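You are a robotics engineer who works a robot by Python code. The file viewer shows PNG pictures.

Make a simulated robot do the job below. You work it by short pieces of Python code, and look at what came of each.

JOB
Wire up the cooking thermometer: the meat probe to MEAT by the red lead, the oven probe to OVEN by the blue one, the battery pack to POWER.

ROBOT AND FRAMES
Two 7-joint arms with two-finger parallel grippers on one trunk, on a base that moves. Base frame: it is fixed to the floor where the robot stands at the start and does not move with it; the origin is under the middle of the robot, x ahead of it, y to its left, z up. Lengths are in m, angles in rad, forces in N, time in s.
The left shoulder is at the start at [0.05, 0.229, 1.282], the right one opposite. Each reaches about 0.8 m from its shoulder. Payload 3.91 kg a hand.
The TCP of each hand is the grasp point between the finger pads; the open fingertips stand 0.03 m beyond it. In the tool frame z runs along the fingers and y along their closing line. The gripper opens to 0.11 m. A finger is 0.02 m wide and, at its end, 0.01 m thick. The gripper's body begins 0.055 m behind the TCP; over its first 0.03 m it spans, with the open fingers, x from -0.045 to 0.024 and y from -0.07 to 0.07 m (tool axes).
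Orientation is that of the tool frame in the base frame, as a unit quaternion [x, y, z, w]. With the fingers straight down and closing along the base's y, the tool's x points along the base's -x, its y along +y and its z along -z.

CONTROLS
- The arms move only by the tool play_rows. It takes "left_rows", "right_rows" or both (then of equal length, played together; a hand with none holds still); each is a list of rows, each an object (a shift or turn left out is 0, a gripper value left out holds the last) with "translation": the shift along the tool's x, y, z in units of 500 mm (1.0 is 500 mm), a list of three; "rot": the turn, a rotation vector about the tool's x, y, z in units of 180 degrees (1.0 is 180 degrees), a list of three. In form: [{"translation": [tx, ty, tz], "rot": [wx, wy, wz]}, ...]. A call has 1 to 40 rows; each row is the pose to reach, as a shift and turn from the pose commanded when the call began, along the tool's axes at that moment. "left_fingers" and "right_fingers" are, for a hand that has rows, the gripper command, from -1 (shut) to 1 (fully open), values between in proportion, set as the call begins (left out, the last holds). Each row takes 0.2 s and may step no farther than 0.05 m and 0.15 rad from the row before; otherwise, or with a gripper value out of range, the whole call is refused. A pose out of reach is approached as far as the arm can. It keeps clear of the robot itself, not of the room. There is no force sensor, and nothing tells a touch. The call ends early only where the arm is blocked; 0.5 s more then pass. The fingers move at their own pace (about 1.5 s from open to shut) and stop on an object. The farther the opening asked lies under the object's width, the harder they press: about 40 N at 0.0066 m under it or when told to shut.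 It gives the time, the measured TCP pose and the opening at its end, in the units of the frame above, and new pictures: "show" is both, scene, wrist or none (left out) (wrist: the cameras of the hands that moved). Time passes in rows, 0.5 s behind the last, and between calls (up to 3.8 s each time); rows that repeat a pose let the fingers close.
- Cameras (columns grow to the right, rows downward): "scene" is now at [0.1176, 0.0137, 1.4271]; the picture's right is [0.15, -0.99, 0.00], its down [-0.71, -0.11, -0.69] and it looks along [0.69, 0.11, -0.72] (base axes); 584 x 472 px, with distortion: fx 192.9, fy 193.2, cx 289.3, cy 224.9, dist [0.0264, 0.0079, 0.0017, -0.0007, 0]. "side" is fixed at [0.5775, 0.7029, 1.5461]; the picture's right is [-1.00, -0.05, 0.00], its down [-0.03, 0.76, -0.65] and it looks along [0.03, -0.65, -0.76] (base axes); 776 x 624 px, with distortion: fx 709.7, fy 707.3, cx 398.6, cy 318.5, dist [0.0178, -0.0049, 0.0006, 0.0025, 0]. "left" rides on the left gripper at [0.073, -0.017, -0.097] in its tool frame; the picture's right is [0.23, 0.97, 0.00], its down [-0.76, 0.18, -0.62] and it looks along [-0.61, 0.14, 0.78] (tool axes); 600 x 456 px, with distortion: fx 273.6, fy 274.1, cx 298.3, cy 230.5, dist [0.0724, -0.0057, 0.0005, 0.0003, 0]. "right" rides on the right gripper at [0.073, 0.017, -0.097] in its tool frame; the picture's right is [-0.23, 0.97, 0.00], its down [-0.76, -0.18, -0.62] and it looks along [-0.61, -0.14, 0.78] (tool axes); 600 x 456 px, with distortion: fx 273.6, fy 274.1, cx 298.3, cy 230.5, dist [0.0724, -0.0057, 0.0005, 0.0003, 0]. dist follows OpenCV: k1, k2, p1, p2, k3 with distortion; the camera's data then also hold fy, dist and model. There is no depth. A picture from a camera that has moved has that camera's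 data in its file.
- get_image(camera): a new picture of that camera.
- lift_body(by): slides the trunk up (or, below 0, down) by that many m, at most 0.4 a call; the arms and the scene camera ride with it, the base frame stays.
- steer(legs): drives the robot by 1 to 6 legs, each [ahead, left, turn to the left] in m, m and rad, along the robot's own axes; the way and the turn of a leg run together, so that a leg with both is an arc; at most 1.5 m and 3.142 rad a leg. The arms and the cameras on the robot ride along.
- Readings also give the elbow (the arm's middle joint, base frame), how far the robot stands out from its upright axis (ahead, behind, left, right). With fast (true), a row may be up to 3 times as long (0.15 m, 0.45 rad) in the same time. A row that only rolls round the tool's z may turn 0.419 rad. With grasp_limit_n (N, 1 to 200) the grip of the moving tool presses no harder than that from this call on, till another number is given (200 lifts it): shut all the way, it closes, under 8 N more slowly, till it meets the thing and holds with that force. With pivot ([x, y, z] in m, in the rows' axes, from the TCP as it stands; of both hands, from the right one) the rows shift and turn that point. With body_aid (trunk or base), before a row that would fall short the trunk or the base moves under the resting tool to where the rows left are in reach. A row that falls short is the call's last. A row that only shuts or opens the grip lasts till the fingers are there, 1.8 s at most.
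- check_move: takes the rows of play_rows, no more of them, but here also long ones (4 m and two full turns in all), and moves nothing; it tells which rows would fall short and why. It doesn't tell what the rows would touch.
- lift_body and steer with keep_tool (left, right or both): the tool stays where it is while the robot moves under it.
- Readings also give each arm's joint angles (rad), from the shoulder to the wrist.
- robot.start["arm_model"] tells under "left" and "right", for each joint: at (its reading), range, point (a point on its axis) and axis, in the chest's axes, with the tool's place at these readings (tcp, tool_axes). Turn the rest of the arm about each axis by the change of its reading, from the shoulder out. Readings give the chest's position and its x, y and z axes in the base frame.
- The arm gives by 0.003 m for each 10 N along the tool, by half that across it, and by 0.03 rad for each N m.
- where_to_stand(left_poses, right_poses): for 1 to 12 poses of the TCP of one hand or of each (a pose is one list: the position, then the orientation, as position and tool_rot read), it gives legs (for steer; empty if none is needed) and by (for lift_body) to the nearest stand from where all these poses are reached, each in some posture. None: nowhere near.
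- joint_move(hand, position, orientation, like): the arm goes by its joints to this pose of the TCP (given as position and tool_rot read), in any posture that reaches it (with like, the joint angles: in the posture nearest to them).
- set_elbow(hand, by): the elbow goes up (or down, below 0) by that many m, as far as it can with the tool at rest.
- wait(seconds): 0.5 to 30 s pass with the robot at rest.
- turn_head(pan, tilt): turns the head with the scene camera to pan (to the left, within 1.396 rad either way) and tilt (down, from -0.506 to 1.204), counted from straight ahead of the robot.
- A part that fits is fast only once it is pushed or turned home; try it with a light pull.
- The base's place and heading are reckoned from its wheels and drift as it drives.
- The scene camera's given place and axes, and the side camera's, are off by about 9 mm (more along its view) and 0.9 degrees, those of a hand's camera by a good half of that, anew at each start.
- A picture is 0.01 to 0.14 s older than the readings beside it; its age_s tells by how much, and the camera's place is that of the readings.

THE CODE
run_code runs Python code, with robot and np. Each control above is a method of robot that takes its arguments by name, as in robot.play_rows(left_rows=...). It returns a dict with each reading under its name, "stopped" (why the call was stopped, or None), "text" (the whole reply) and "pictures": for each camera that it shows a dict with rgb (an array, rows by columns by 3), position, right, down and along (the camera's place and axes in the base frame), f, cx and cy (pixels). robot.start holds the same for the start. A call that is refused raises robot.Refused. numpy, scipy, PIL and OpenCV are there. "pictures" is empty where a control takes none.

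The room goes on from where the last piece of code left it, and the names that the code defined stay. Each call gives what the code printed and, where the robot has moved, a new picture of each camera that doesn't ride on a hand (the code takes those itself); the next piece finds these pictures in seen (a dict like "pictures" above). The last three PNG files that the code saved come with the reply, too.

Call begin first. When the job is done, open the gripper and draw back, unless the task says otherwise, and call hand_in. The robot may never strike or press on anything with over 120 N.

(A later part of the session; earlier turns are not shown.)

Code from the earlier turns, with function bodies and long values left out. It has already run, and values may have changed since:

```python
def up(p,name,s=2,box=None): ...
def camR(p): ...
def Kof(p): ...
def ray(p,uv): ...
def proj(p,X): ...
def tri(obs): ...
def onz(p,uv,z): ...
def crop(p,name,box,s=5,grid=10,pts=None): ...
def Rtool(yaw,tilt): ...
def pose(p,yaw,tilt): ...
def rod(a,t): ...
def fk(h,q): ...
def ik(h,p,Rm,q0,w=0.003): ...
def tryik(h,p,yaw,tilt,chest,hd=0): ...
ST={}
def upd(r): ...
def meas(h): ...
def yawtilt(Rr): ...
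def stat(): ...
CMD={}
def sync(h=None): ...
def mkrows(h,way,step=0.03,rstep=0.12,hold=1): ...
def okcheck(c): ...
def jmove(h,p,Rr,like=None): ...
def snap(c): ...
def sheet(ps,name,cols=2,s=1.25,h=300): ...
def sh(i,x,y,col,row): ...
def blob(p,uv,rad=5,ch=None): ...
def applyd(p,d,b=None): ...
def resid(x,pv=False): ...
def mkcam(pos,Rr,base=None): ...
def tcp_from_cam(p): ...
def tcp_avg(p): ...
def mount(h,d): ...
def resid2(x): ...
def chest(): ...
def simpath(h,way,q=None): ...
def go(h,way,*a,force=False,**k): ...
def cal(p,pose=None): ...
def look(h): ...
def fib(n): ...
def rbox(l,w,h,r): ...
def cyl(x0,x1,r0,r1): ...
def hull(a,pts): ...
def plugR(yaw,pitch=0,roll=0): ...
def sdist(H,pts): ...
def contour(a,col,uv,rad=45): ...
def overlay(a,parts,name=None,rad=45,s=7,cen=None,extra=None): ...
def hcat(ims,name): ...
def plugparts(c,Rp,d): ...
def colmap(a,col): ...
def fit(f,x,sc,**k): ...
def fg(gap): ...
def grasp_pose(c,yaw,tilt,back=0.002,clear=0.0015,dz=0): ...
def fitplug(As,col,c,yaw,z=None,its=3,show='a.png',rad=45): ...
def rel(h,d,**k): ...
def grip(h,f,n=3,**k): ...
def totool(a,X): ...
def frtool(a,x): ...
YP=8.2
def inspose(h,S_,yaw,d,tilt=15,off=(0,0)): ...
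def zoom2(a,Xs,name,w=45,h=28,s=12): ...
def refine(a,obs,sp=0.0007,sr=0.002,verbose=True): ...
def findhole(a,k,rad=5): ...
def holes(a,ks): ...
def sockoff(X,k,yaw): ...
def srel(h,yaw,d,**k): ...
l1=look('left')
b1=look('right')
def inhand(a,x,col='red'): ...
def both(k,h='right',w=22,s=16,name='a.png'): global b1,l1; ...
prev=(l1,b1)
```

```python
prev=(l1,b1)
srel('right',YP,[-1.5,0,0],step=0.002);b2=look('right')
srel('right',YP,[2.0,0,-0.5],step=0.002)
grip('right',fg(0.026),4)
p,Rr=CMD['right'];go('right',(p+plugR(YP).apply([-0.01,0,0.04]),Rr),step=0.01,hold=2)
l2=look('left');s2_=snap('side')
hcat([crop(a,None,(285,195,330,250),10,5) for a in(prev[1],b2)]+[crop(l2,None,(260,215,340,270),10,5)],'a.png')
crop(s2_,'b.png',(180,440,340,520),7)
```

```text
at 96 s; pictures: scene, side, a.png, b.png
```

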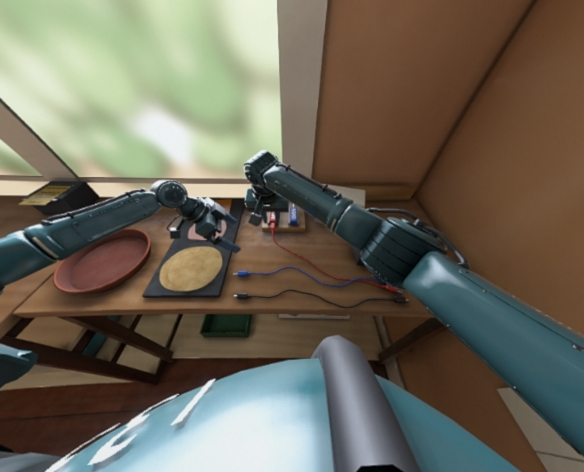

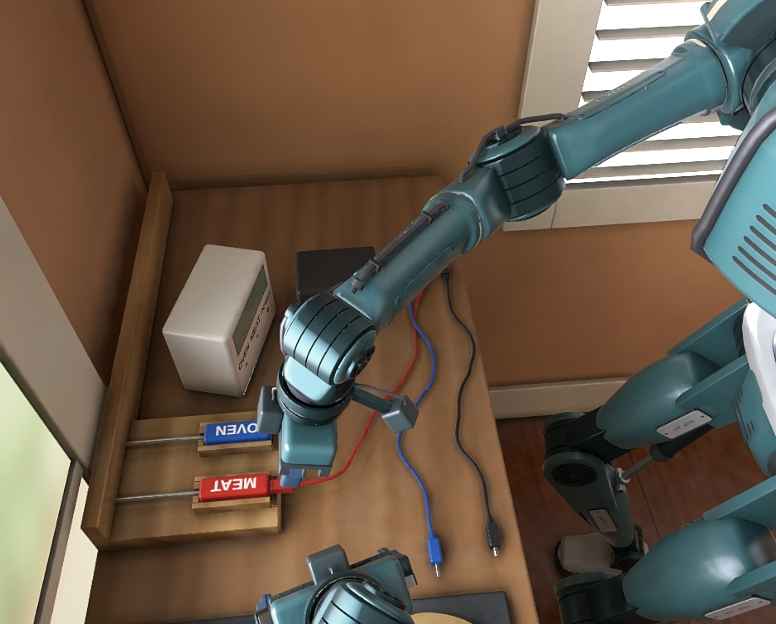

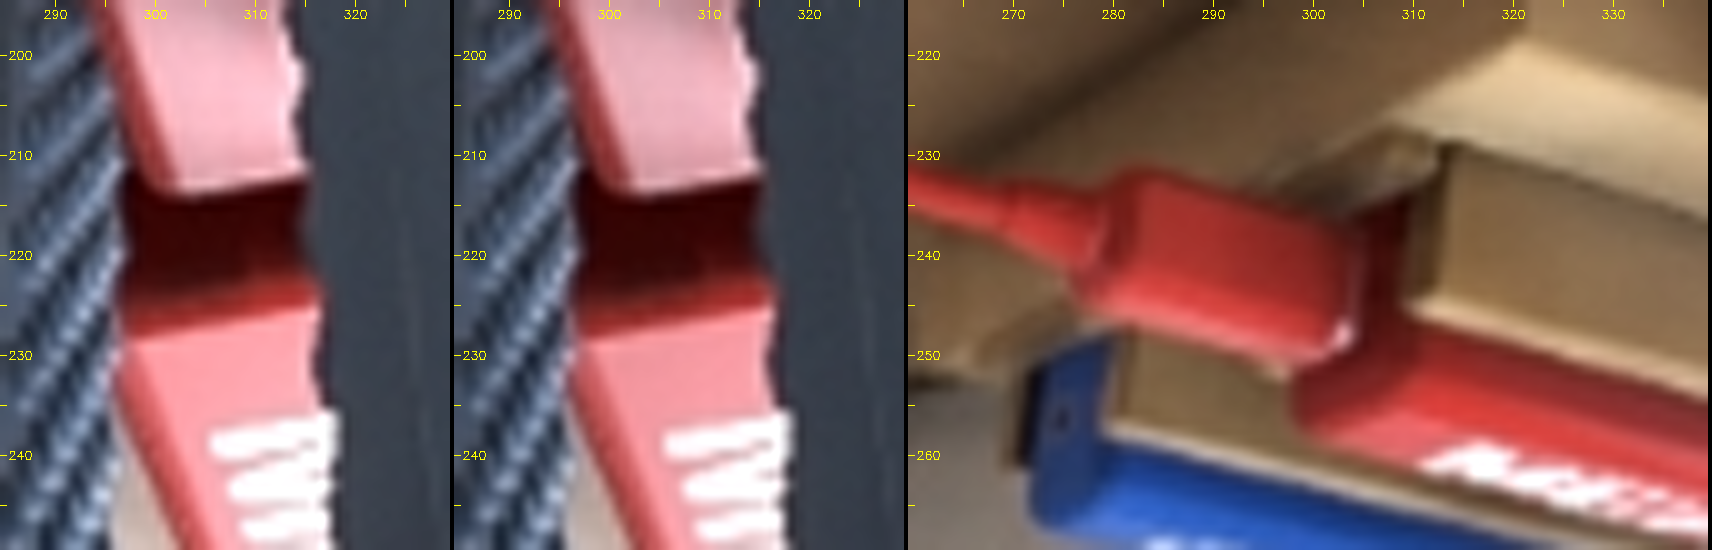

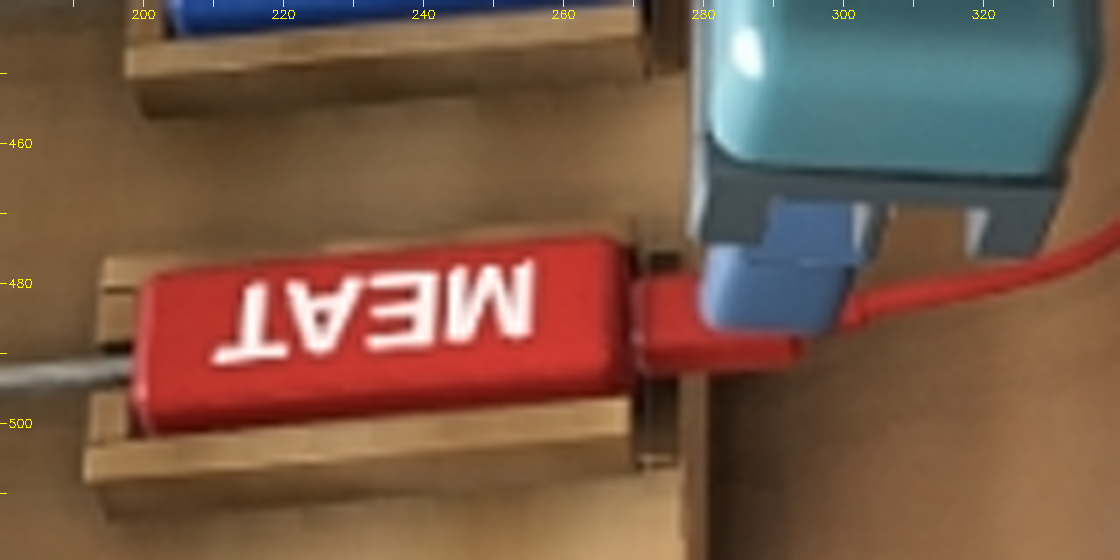

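```python
ZT=0.801
way=[((0.71,0.30,1.0),Rtool(15,20)),((0.84,0.06,1.06),Rtool(15,30))]
o=simpath('right',way);print(o[-1],min(e[1] for e in o))
go('right',way);stat()
go('left',[((0.64,0.45,0.96),Rtool(-65,25)),((0.60,0.14,0.93),Rtool(-80,15))],hold=3);stat()
a1=look('left');up(a1,'l.png');crop(snap('side'),'a.png',(360,220,520,380),6)
```

```text
(array([ 0.5086, -0.1119,  1.1183]), np.float64(-0.1376454120788468), array([ 1.3501,  0.3306, -0.9248,  1.1075,  0.9215, -1.4682,  0.3267])) -0.1376454120788468
left [0.6561 0.4633 0.8668] [-64.79  31.94  -0.08] gap 0.1101 q [0.768, 1.014, -0.951, 1.649, 1.534, -1.065, -0.721] elb [0.3463, 0.6857, 1.057]
right [0.8443 0.0615 1.0612] [14.88 30.04  0.05] gap 0.0253 q [1.353, 0.325, -0.93, 1.091, 0.923, -1.457, 0.323] elb [0.5098, -0.1075, 1.1228]
t 99.1 base [0.1635, 0.2029, 0.001] chest [0.1638, 0.2021, 1.1748] out [0.706, 0.295, 0.554, 0.387]
left [0.6014 0.1402 0.9333] [-79.83  15.19   0.12] gap 0.1101 q [1.173, 0.185, -1.265, 1.607, 1.199, -1.532, -0.079] elb [0.5019, 0.4693, 1.0562]
right [0.8442 0.0613 1.0608] [14.77 30.04  0.08] gap 0.0253 q [1.36, 0.323, -0.929, 1.089, 0.925, -1.463, 0.325] elb [0.5083, -0.1112, 1.1204]
t 102.7 base [0.1635, 0.2029, 0.001] chest [0.1643, 0.2009, 1.171] out [0.706, 0.295, 0.328, 0.387]
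at 103 s; pictures: scene, side, l.png, a.png
```

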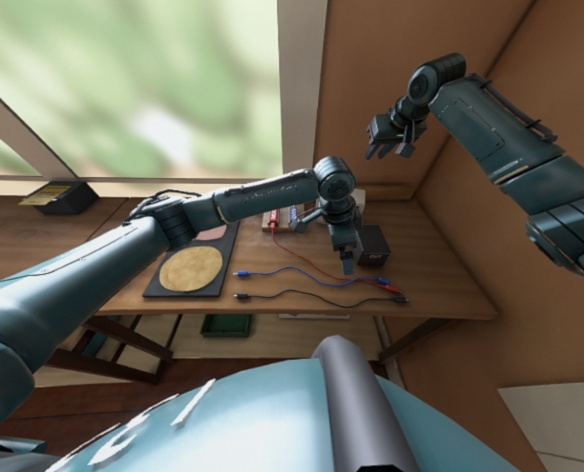

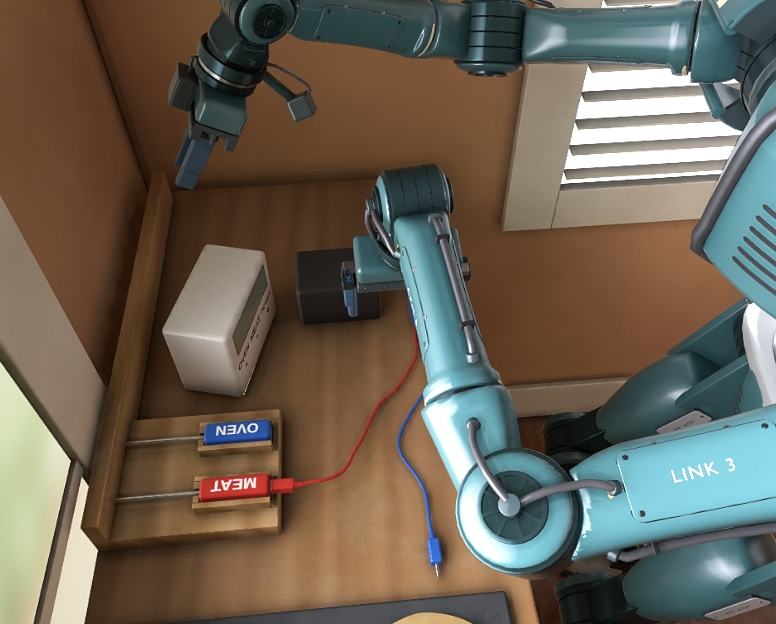

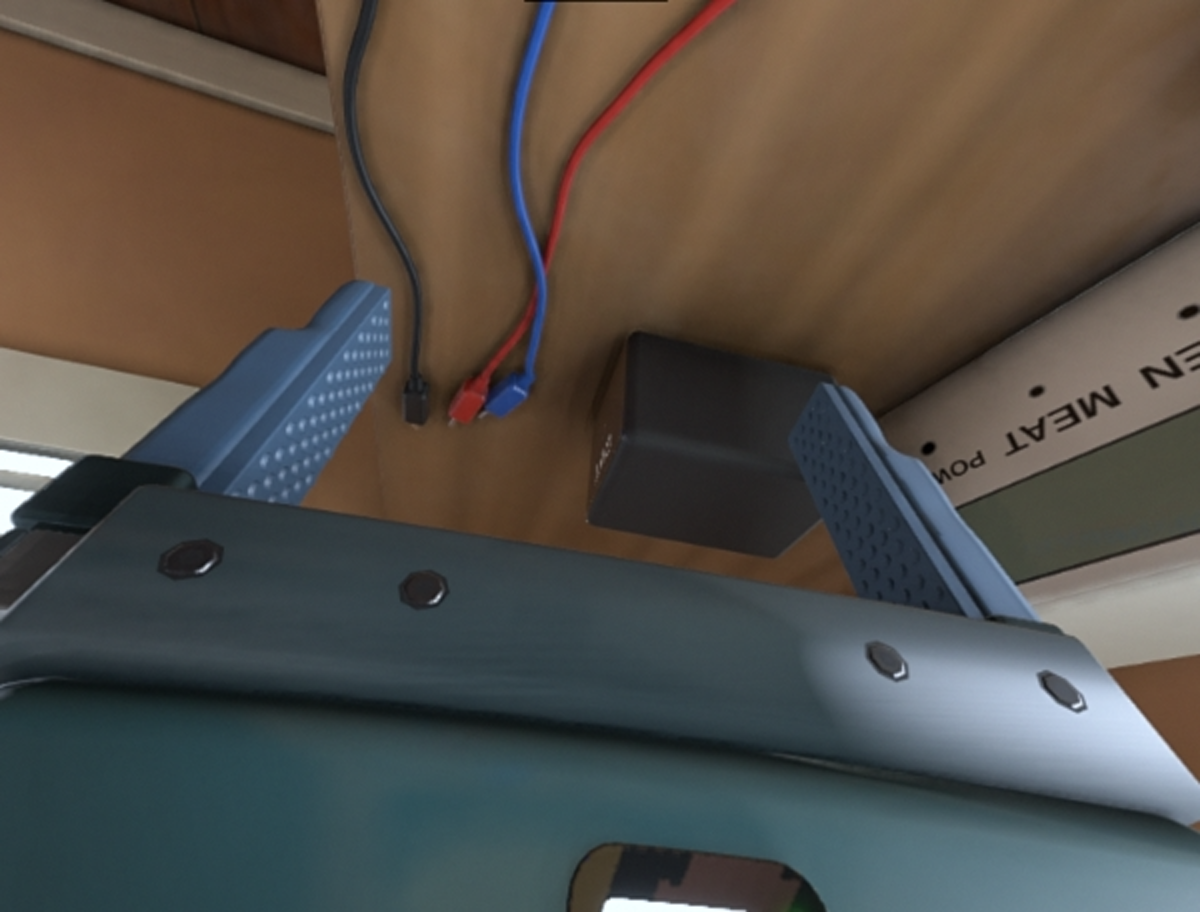

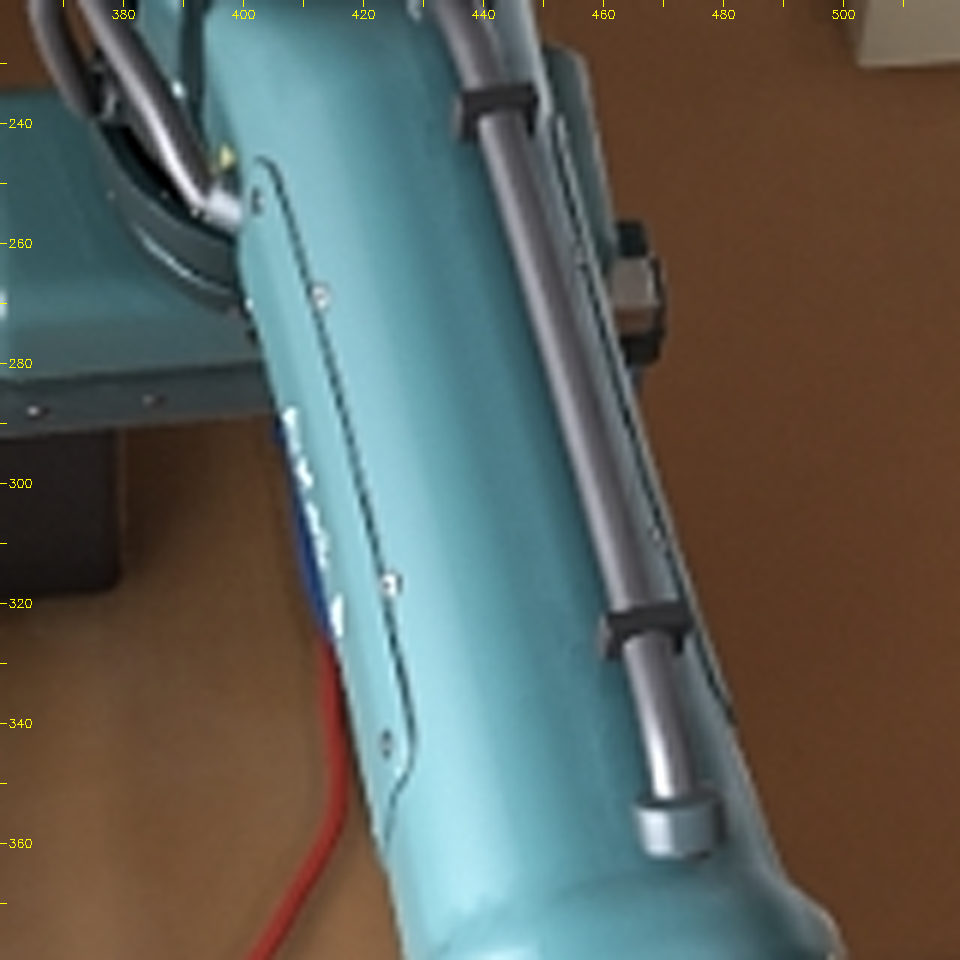

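```python
for n,uv in dict(red=(234,201),blue=(254,198),black=(207,203)).items(): print(n,onz(a1,uv,0.807))
go('left',((0.565,0.01,0.90),Rtool(-95,15)),hold=3,fingers=fg(0.06));stat()
a2=look('left');up(a2,'l.png')
u,v=proj(a2,[0.575,-0.01,0.807]);crop(a2,'a.png',(u-90,v-90,u+90,v+60),7)
```

```text
red [ 0.5752 -0.0124  0.807 ]
blue [0.5941 0.0025 0.807 ]
black [ 0.5482 -0.0298  0.807 ]
left [0.5616 0.0132 0.9016] [-95.23  15.13   0.04] gap 0.0596 q [1.157, -0.199, -1.36, 1.253, 1.164, -1.452, -0.288] elb [0.4889, 0.3518, 1.0532]
right [0.8442 0.0614 1.0608] [14.77 30.04  0.08] gap 0.0253 q [1.36, 0.323, -0.929, 1.089, 0.923, -1.463, 0.325] elb [0.5083, -0.1112, 1.1204]
t 104.4 base [0.1635, 0.2029, 0.001] chest [0.1643, 0.201, 1.171] out [0.706, 0.295, 0.295, 0.387]
at 104 s; pictures: scene, side, l.png, a.png
```

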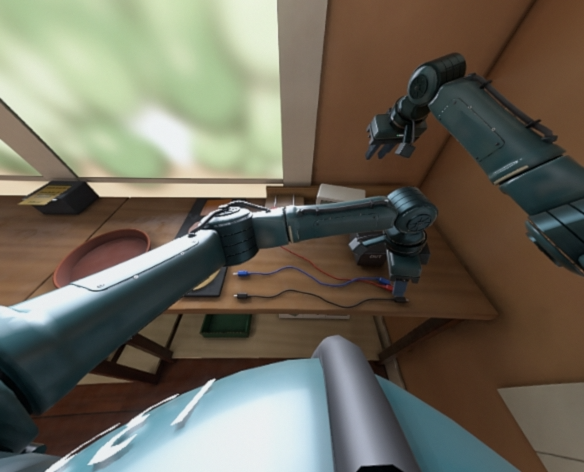

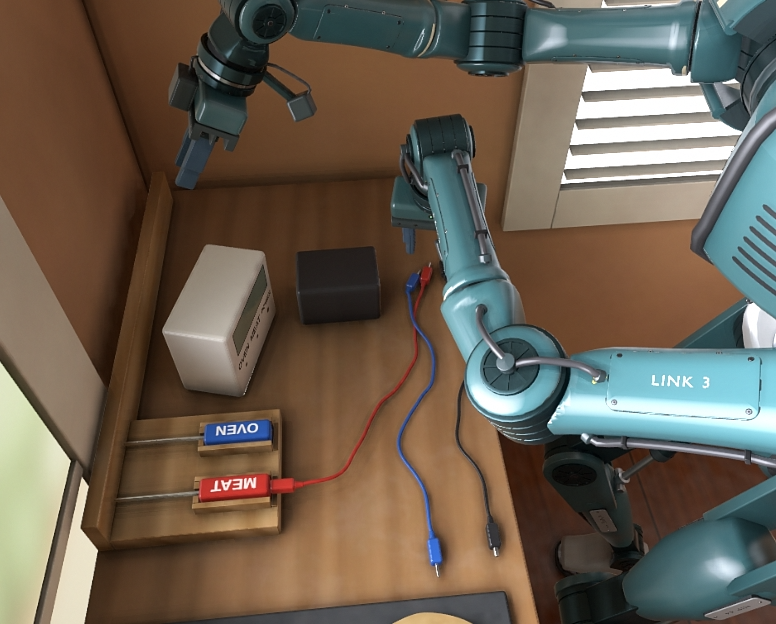

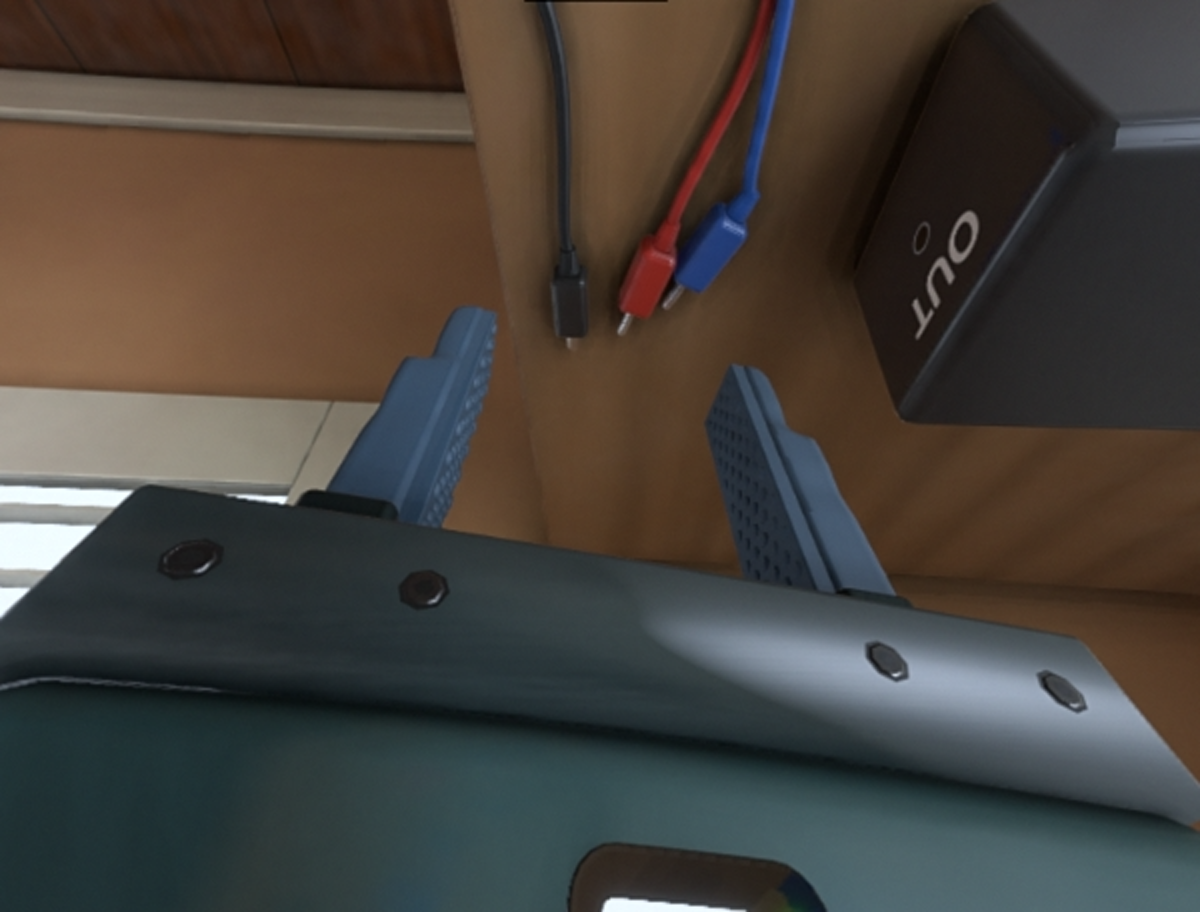

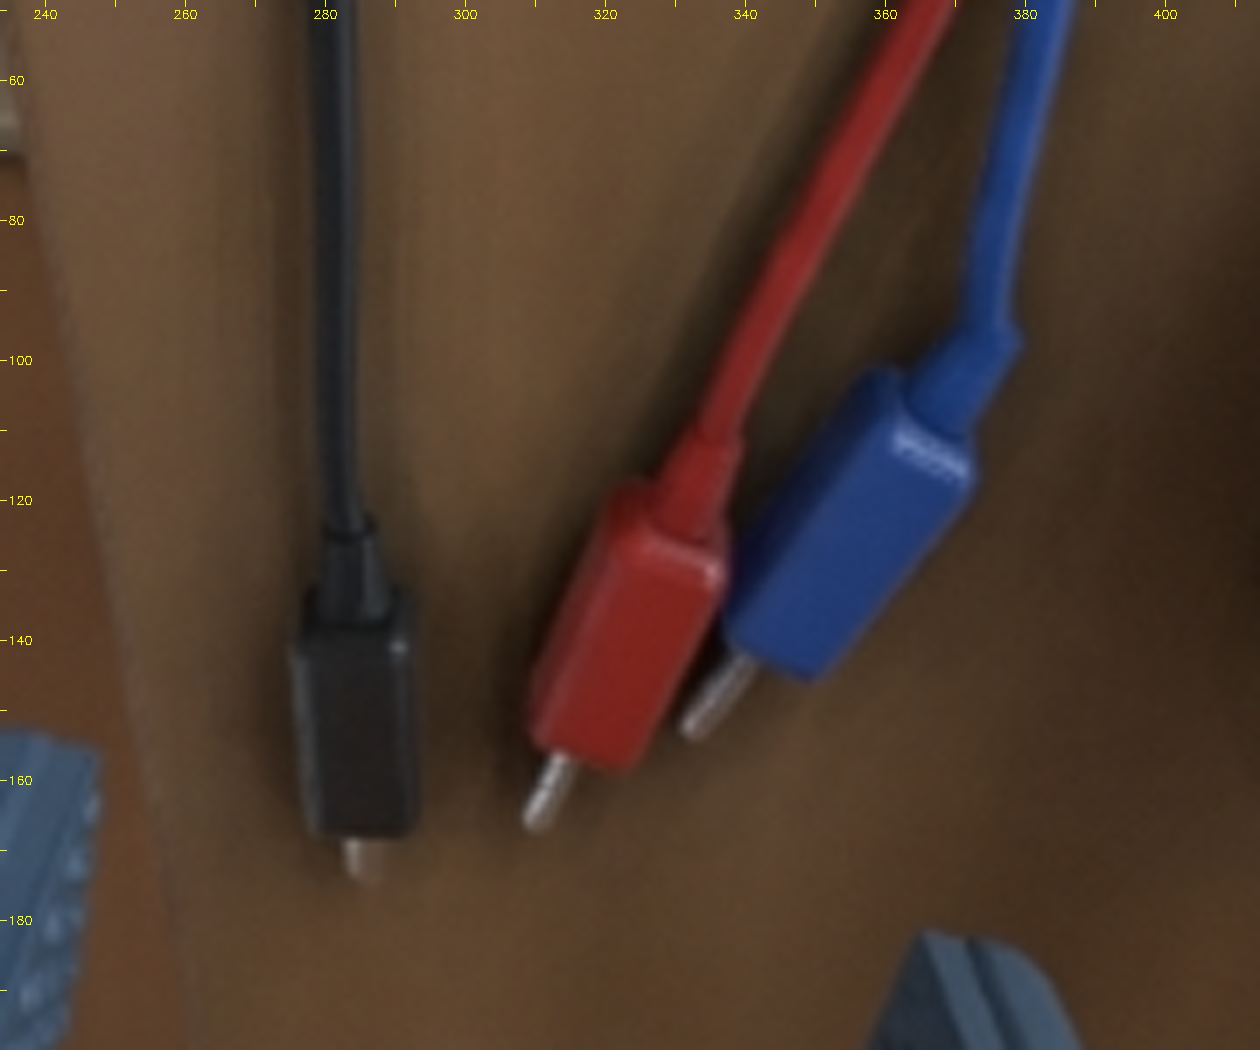

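```python
cb,yb=fitplug([a2],'blue',onz(a2,(355,124),0.807),-125,z=0.807,show='a.png')
cr,yr=fitplug([a2],'red',onz(a2,(323,138),0.807),-112,z=0.807,show='b.png')
for n,uvs in dict(blue=[(375,96),(377,80),(380,65),(383,50),(392,2)],red=[(336,110),(341,95),(348,80),(358,65),(366,50),(383,2)],black=[(283,124),(281,80),(274,5)]).items():
    print(n,[onz(a2,uv,0.805)[:2] for uv in uvs])
print('blue',[onz(a1,uv,0.803)[:2] for uv in [(270,140),(262,110),(258,75),(263,35),(273,2)]])
print('red',[onz(a1,uv,0.803)[:2] for uv in [(270,140),(278,115),(287,82),(315,45),(360,2)]])
print('black',[onz(a1,uv,0.803)[:2] for uv in [(208,150),(195,115),(177,70),(177,35),(184,2)]])
print('bat top',tri([(a1,(312,217)),(a2,(550,66))]),tri([(a1,(294,260)),(a2,(451,209))]))
```

```text
plug [   0.5924    0.0041    0.807  -110.0697] rms 0.3 [114]
plug [   0.5744   -0.0098    0.807  -101.3314] rms 0.28 [107]
blue [array([0.5998, 0.0234]), array([0.5977, 0.0325]), array([0.5964, 0.0403]), array([0.5953, 0.0475]), array([0.5918, 0.0668])]
red [array([0.5783, 0.0111]), array([0.579, 0.021]), array([0.5809, 0.0301]), array([0.5842, 0.0386]), array([0.5862, 0.0463]), array([0.5876, 0.0663])]
black [array([ 0.5445, -0.0045]), array([0.5411, 0.024 ]), array([0.5352, 0.0581])]
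blue [array([0.5883, 0.0771]), array([0.5742, 0.1006]), array([0.5644, 0.1245]), array([0.5612, 0.1489]), array([0.5622, 0.1667])]
red [array([0.5883, 0.0771]), array([0.5873, 0.1021]), array([0.5851, 0.1288]), array([0.594 , 0.1575]), array([0.6088, 0.1866])]
black [array([0.5393, 0.0417]), array([0.5252, 0.0726]), array([0.5106, 0.1028]), array([0.5101, 0.1252]), array([0.5136, 0.1446])]
bat top (array([0.6345, 0.072 , 0.8701]), [array([0.3, 0.6]), array([-1.2, -1. ])]) (array([ 0.6484, -0.0036,  0.8661]), [array([-0. , -0.1]), array([0.1, 0.1])])
at 104 s; pictures: a.png, b.png
```

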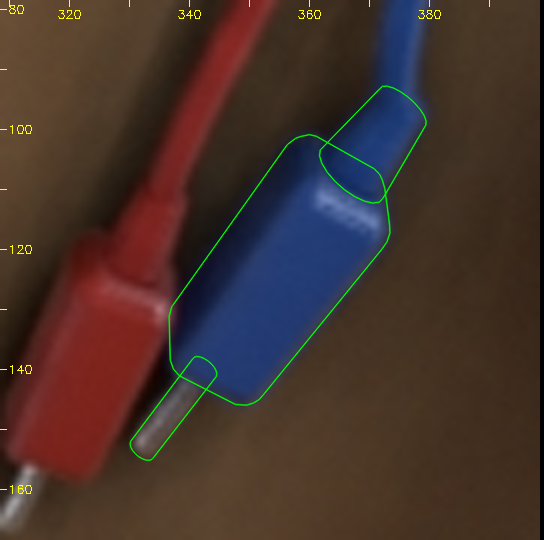

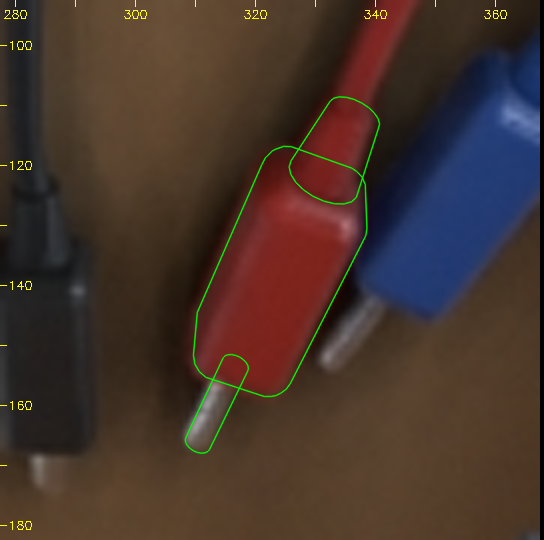

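```python
gp=np.array([0.5995,0.0285,0])
go('left',grasp_pose(gp,-97,3,back=0,clear=0.003,dz=0.02),hold=4,fingers=fg(0.012))
a3=look('left');print(a3['T'][0]-CMD['left'][0])
cb2,_=fitplug([a3],'blue',cb,yb,z=0.807,show=None)
tp,tR=a3['T'];print('boot end in tool',totool(a3,cb2-0.0214*plugR(yb).apply([1,0,0])))
crop(a3,'a.png',(240,90,390,240),6)
```

```text
[-0.0002  0.0001  0.0004]
plug [   0.5935    0.0041    0.807  -110.1153] rms 0.35 [42]
boot end in tool [-0.003   0.002   0.0476]
at 107 s; pictures: scene, side, a.png
```

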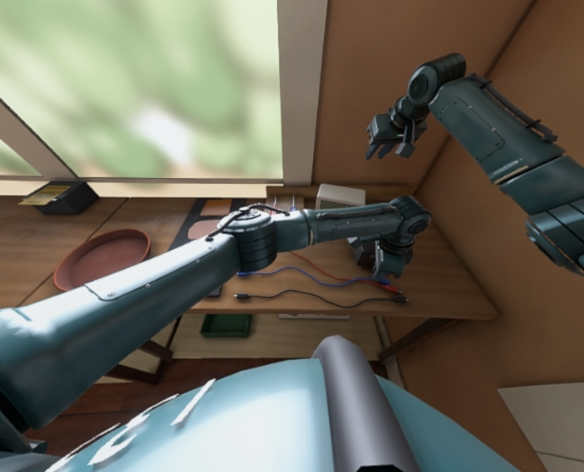

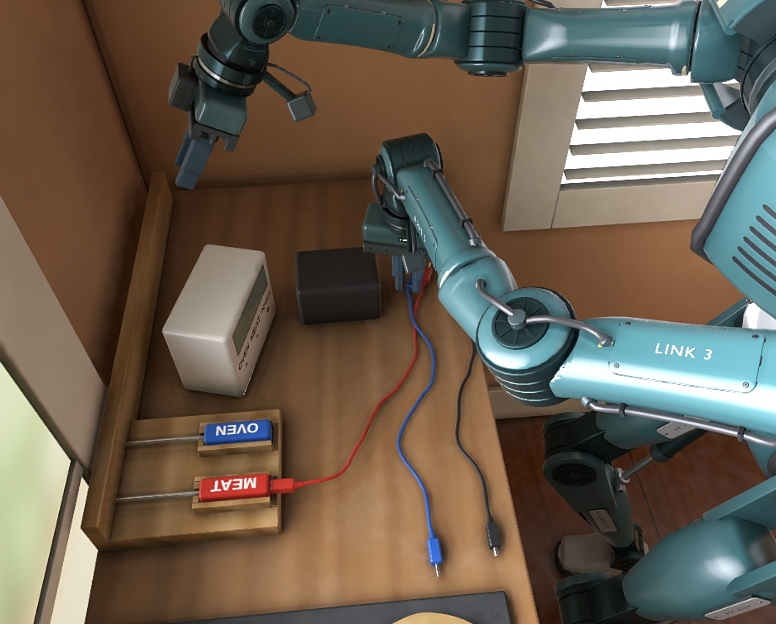

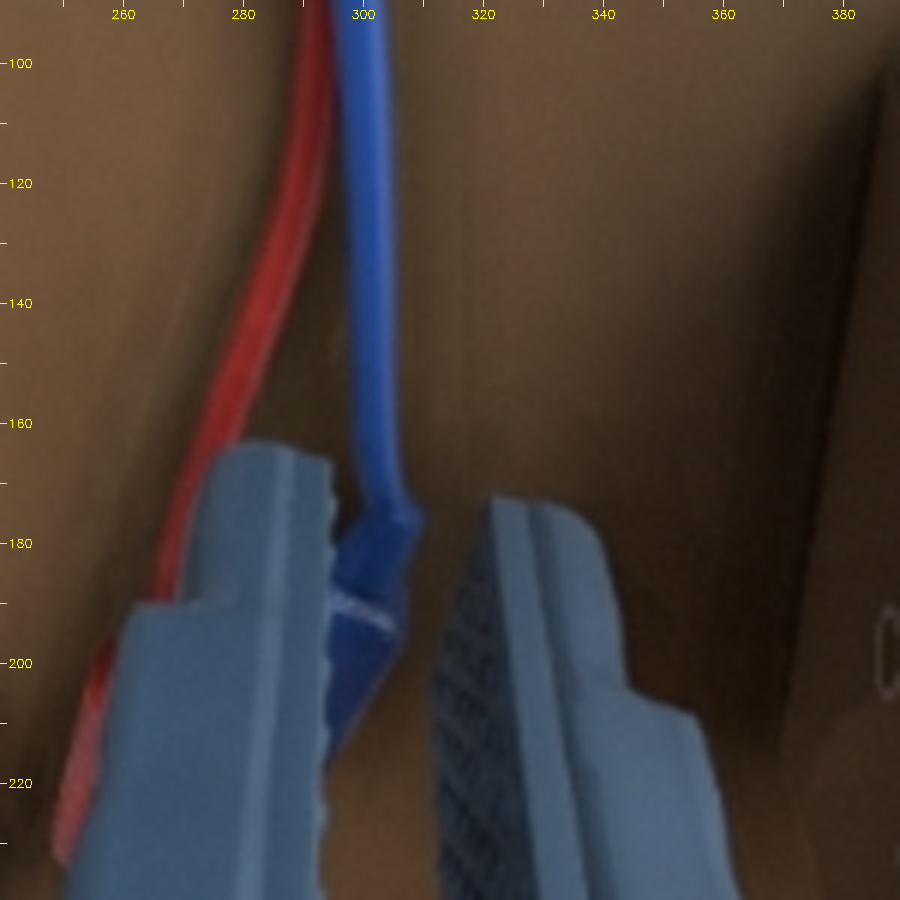

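```python
gp=np.array([0.6003,0.030,0])
go('left',grasp_pose(gp,-97,3,back=0,clear=0.0025),step=0.005,hold=2)
a3=look('left');print(a3['T'][0]-CMD['left'][0])
print(grip('left',-1,4,grasp_limit_n=15))
a4=look('left')
rel('left',[0,0.005,0.035],step=0.01,hold=2);a5=look('left');print(ST['left_finger_gap'])
hcat([crop(a,None,(240,90,370,260),4) for a in(a3,a4,a5)],'a.png')
```

```text
[-0.0006 -0.0003  0.0002]
0.0052
0.0052
at 111 s; pictures: scene, side, a.png
```

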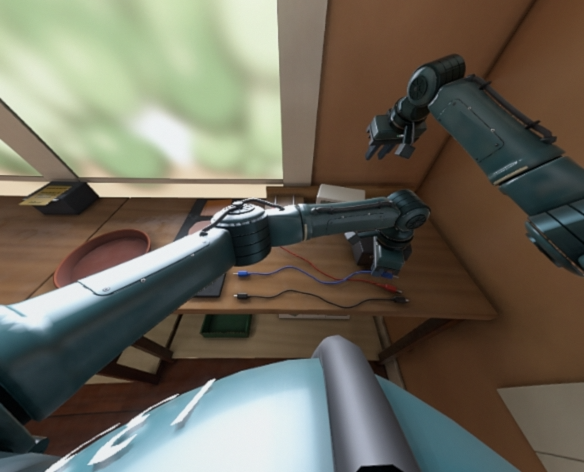

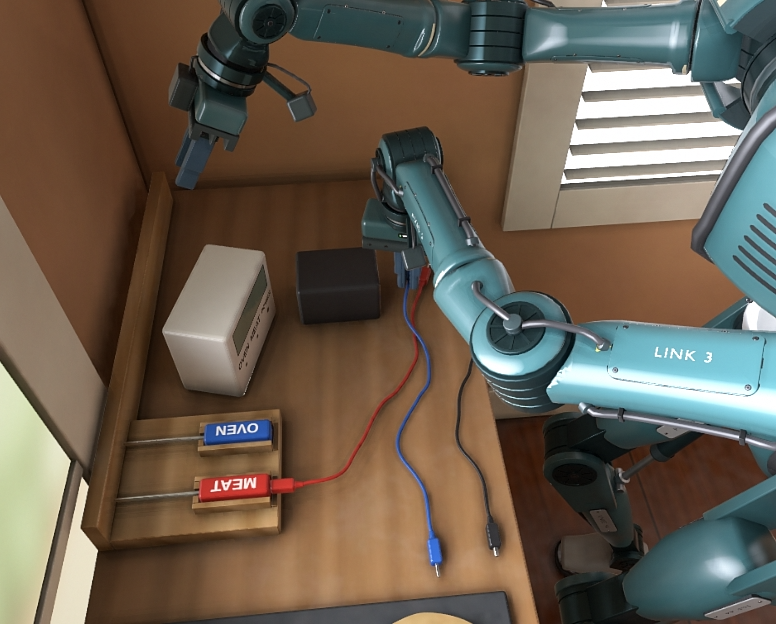

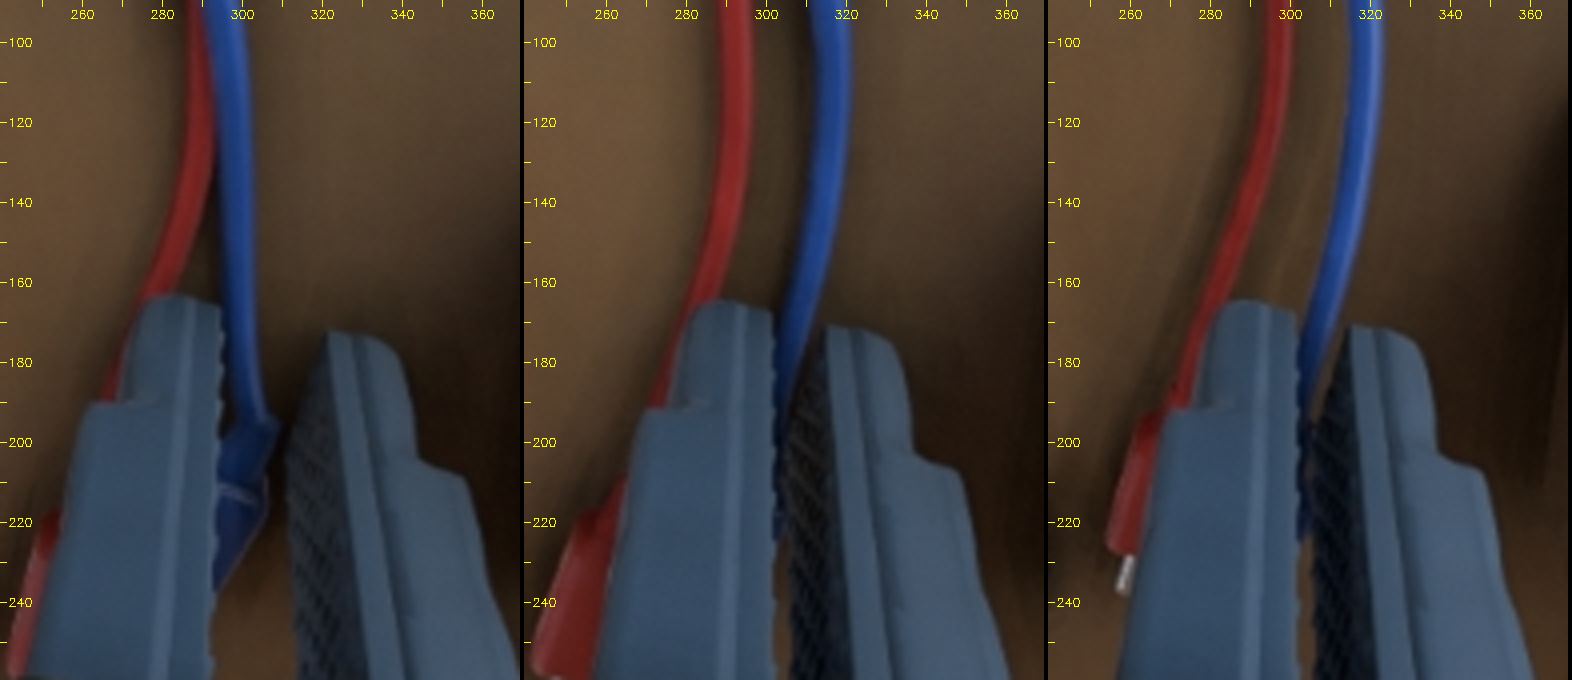

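```python
gp=np.array([0.557,0.098,0])
go('left',[grasp_pose([0.555,0.06,0],-90,3,back=0,clear=0.0025,dz=0.035),grasp_pose(gp,-88,3,back=0,clear=0.0025,dz=0.02)],step=0.012)
go('left',grasp_pose(gp,-88,3,back=0,clear=0.003),step=0.005,hold=2)
grip('left',fg(0.018),3,grasp_limit_n=200)
go('left',((0.575,0.04,0.90),Rtool(-95,15)),step=0.015,hold=3);stat()
grip('left',fg(0.05),2)
a2=look('left');up(a2,'l.png')
```

```text
left [0.5746 0.0406 0.8992] [-95.14  15.04   0.11] gap 0.0181 q [1.157, -0.117, -1.356, 1.309, 1.18, -1.45, -0.312] elb [0.4952, 0.377, 1.0542]
right [0.8442 0.0614 1.0608] [14.77 30.04  0.08] gap 0.0253 q [1.358, 0.325, -0.929, 1.091, 0.923, -1.461, 0.325] elb [0.5116, -0.1158, 1.1215]
t 117.6 base [0.1635, 0.2029, 0.001] chest [0.1641, 0.2038, 1.1722] out [0.706, 0.295, 0.295, 0.387]
at 119 s; pictures: scene, side, l.png
```

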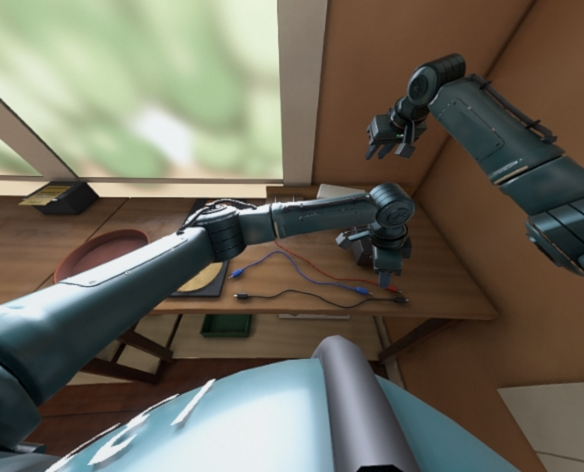

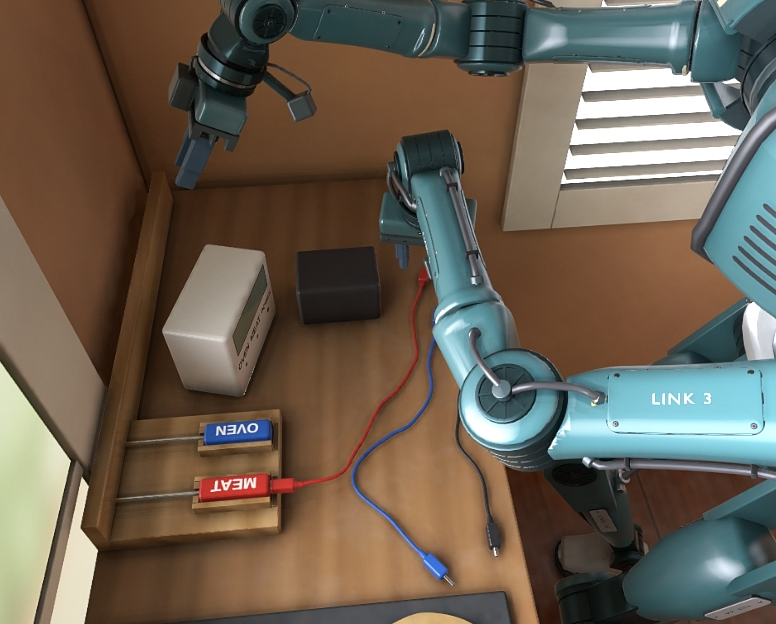

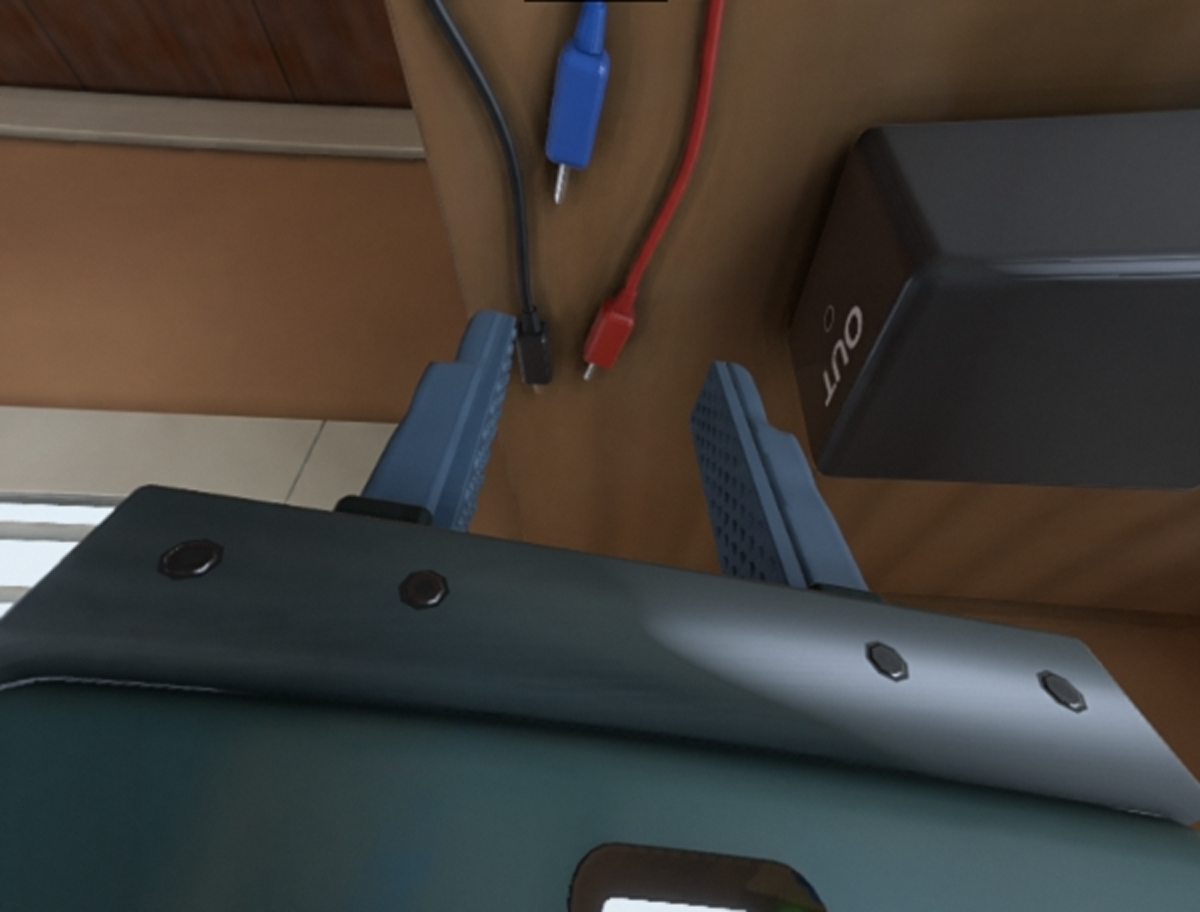

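```python
cr,yr=fitplug([a2],'red',cr,yr,z=0.807,show=None)
go('left',grasp_pose(cr,yr,20,dz=0.022,back=0.002),fingers=fg(0.019),hold=4)
a4=look('left');print(a4['T'][0]-CMD['left'][0]);up(a4,'l.png')
c,y=fitplug([a4],'red',cr,yr,z=0.807)
```

```text
plug [   0.5767   -0.0085    0.807  -101.3887] rms 0.38 [88]
[ 0.0009  0.0001 -0.002 ]
plug [  0.577   -0.0091   0.807  -99.6103] rms 0.55 [112]
at 120 s; pictures: scene, side, l.png, a.png
```

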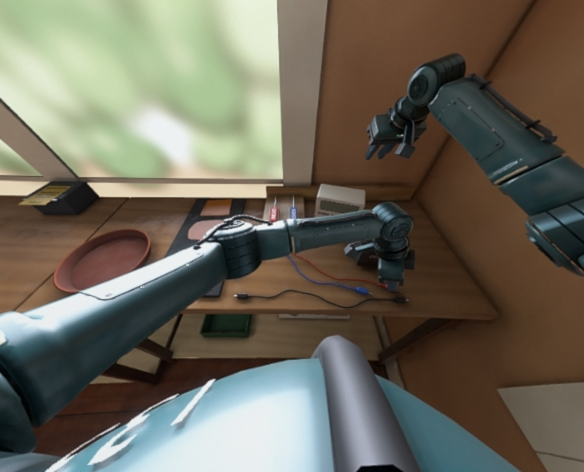

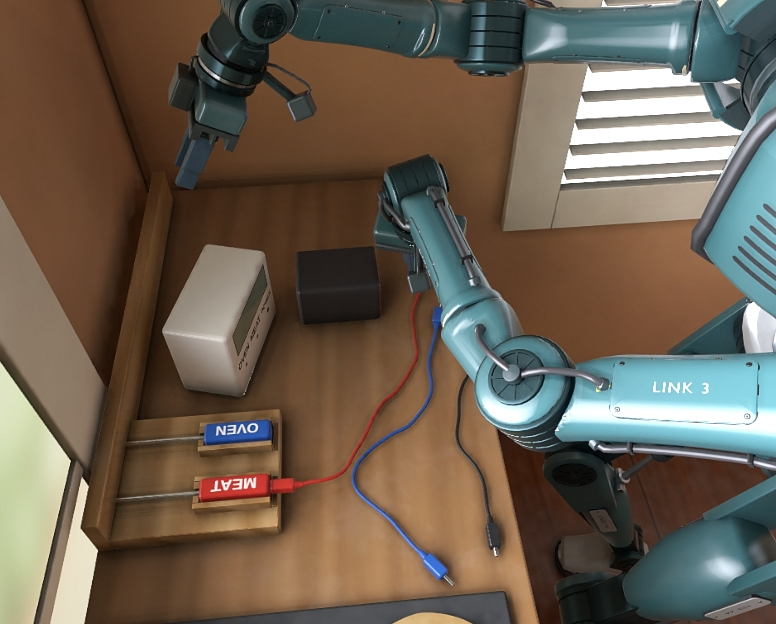

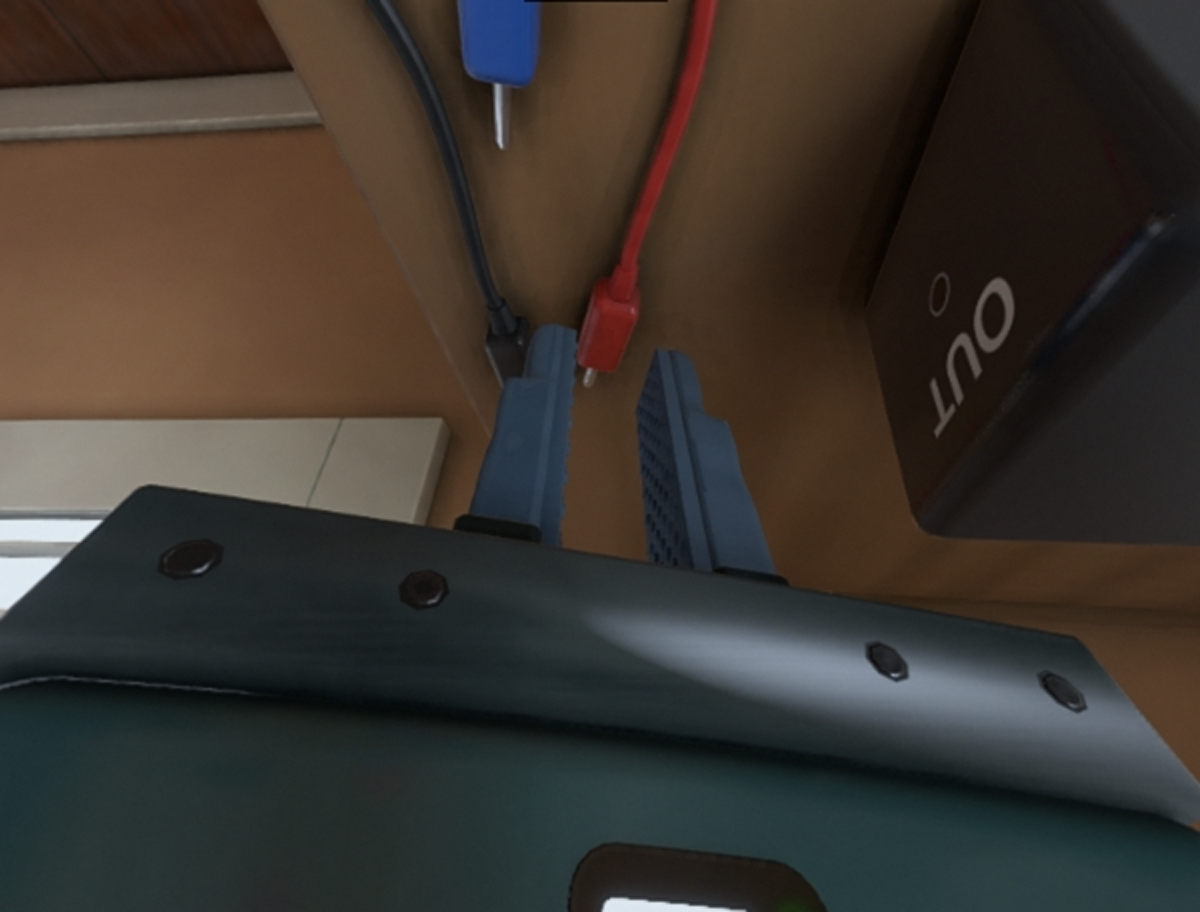

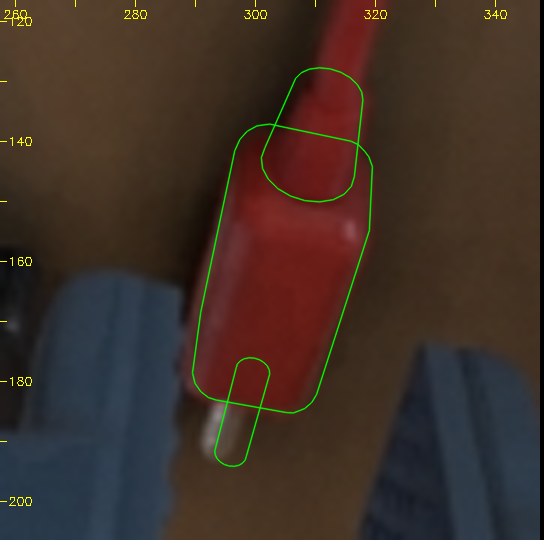

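```python
cr=np.array([0.576,-0.009,0.807]);yr=-102
go('left',grasp_pose(cr,yr,20,dz=0.001,back=0.002),step=0.005,hold=2)
a5=look('left');print((a5['T'][0]-CMD['left'][0])*1000,yawtilt(a5['T'][1]))
c,y=fitplug([a5],'red',cr,yr,z=0.807,show='b.png');print(totool(a5,c))
crop(a5,'a.png',(240,120,380,260),6)
```

```text
[-0.6555  0.8422 -1.0499] [-101.72   19.94    0.25]
plug [  0.5773  -0.0078   0.807  -99.6854] rms 0.45 [79]
[-0.0016  0.0017  0.0289]
at 121 s; pictures: scene, side, b.png, a.png
```

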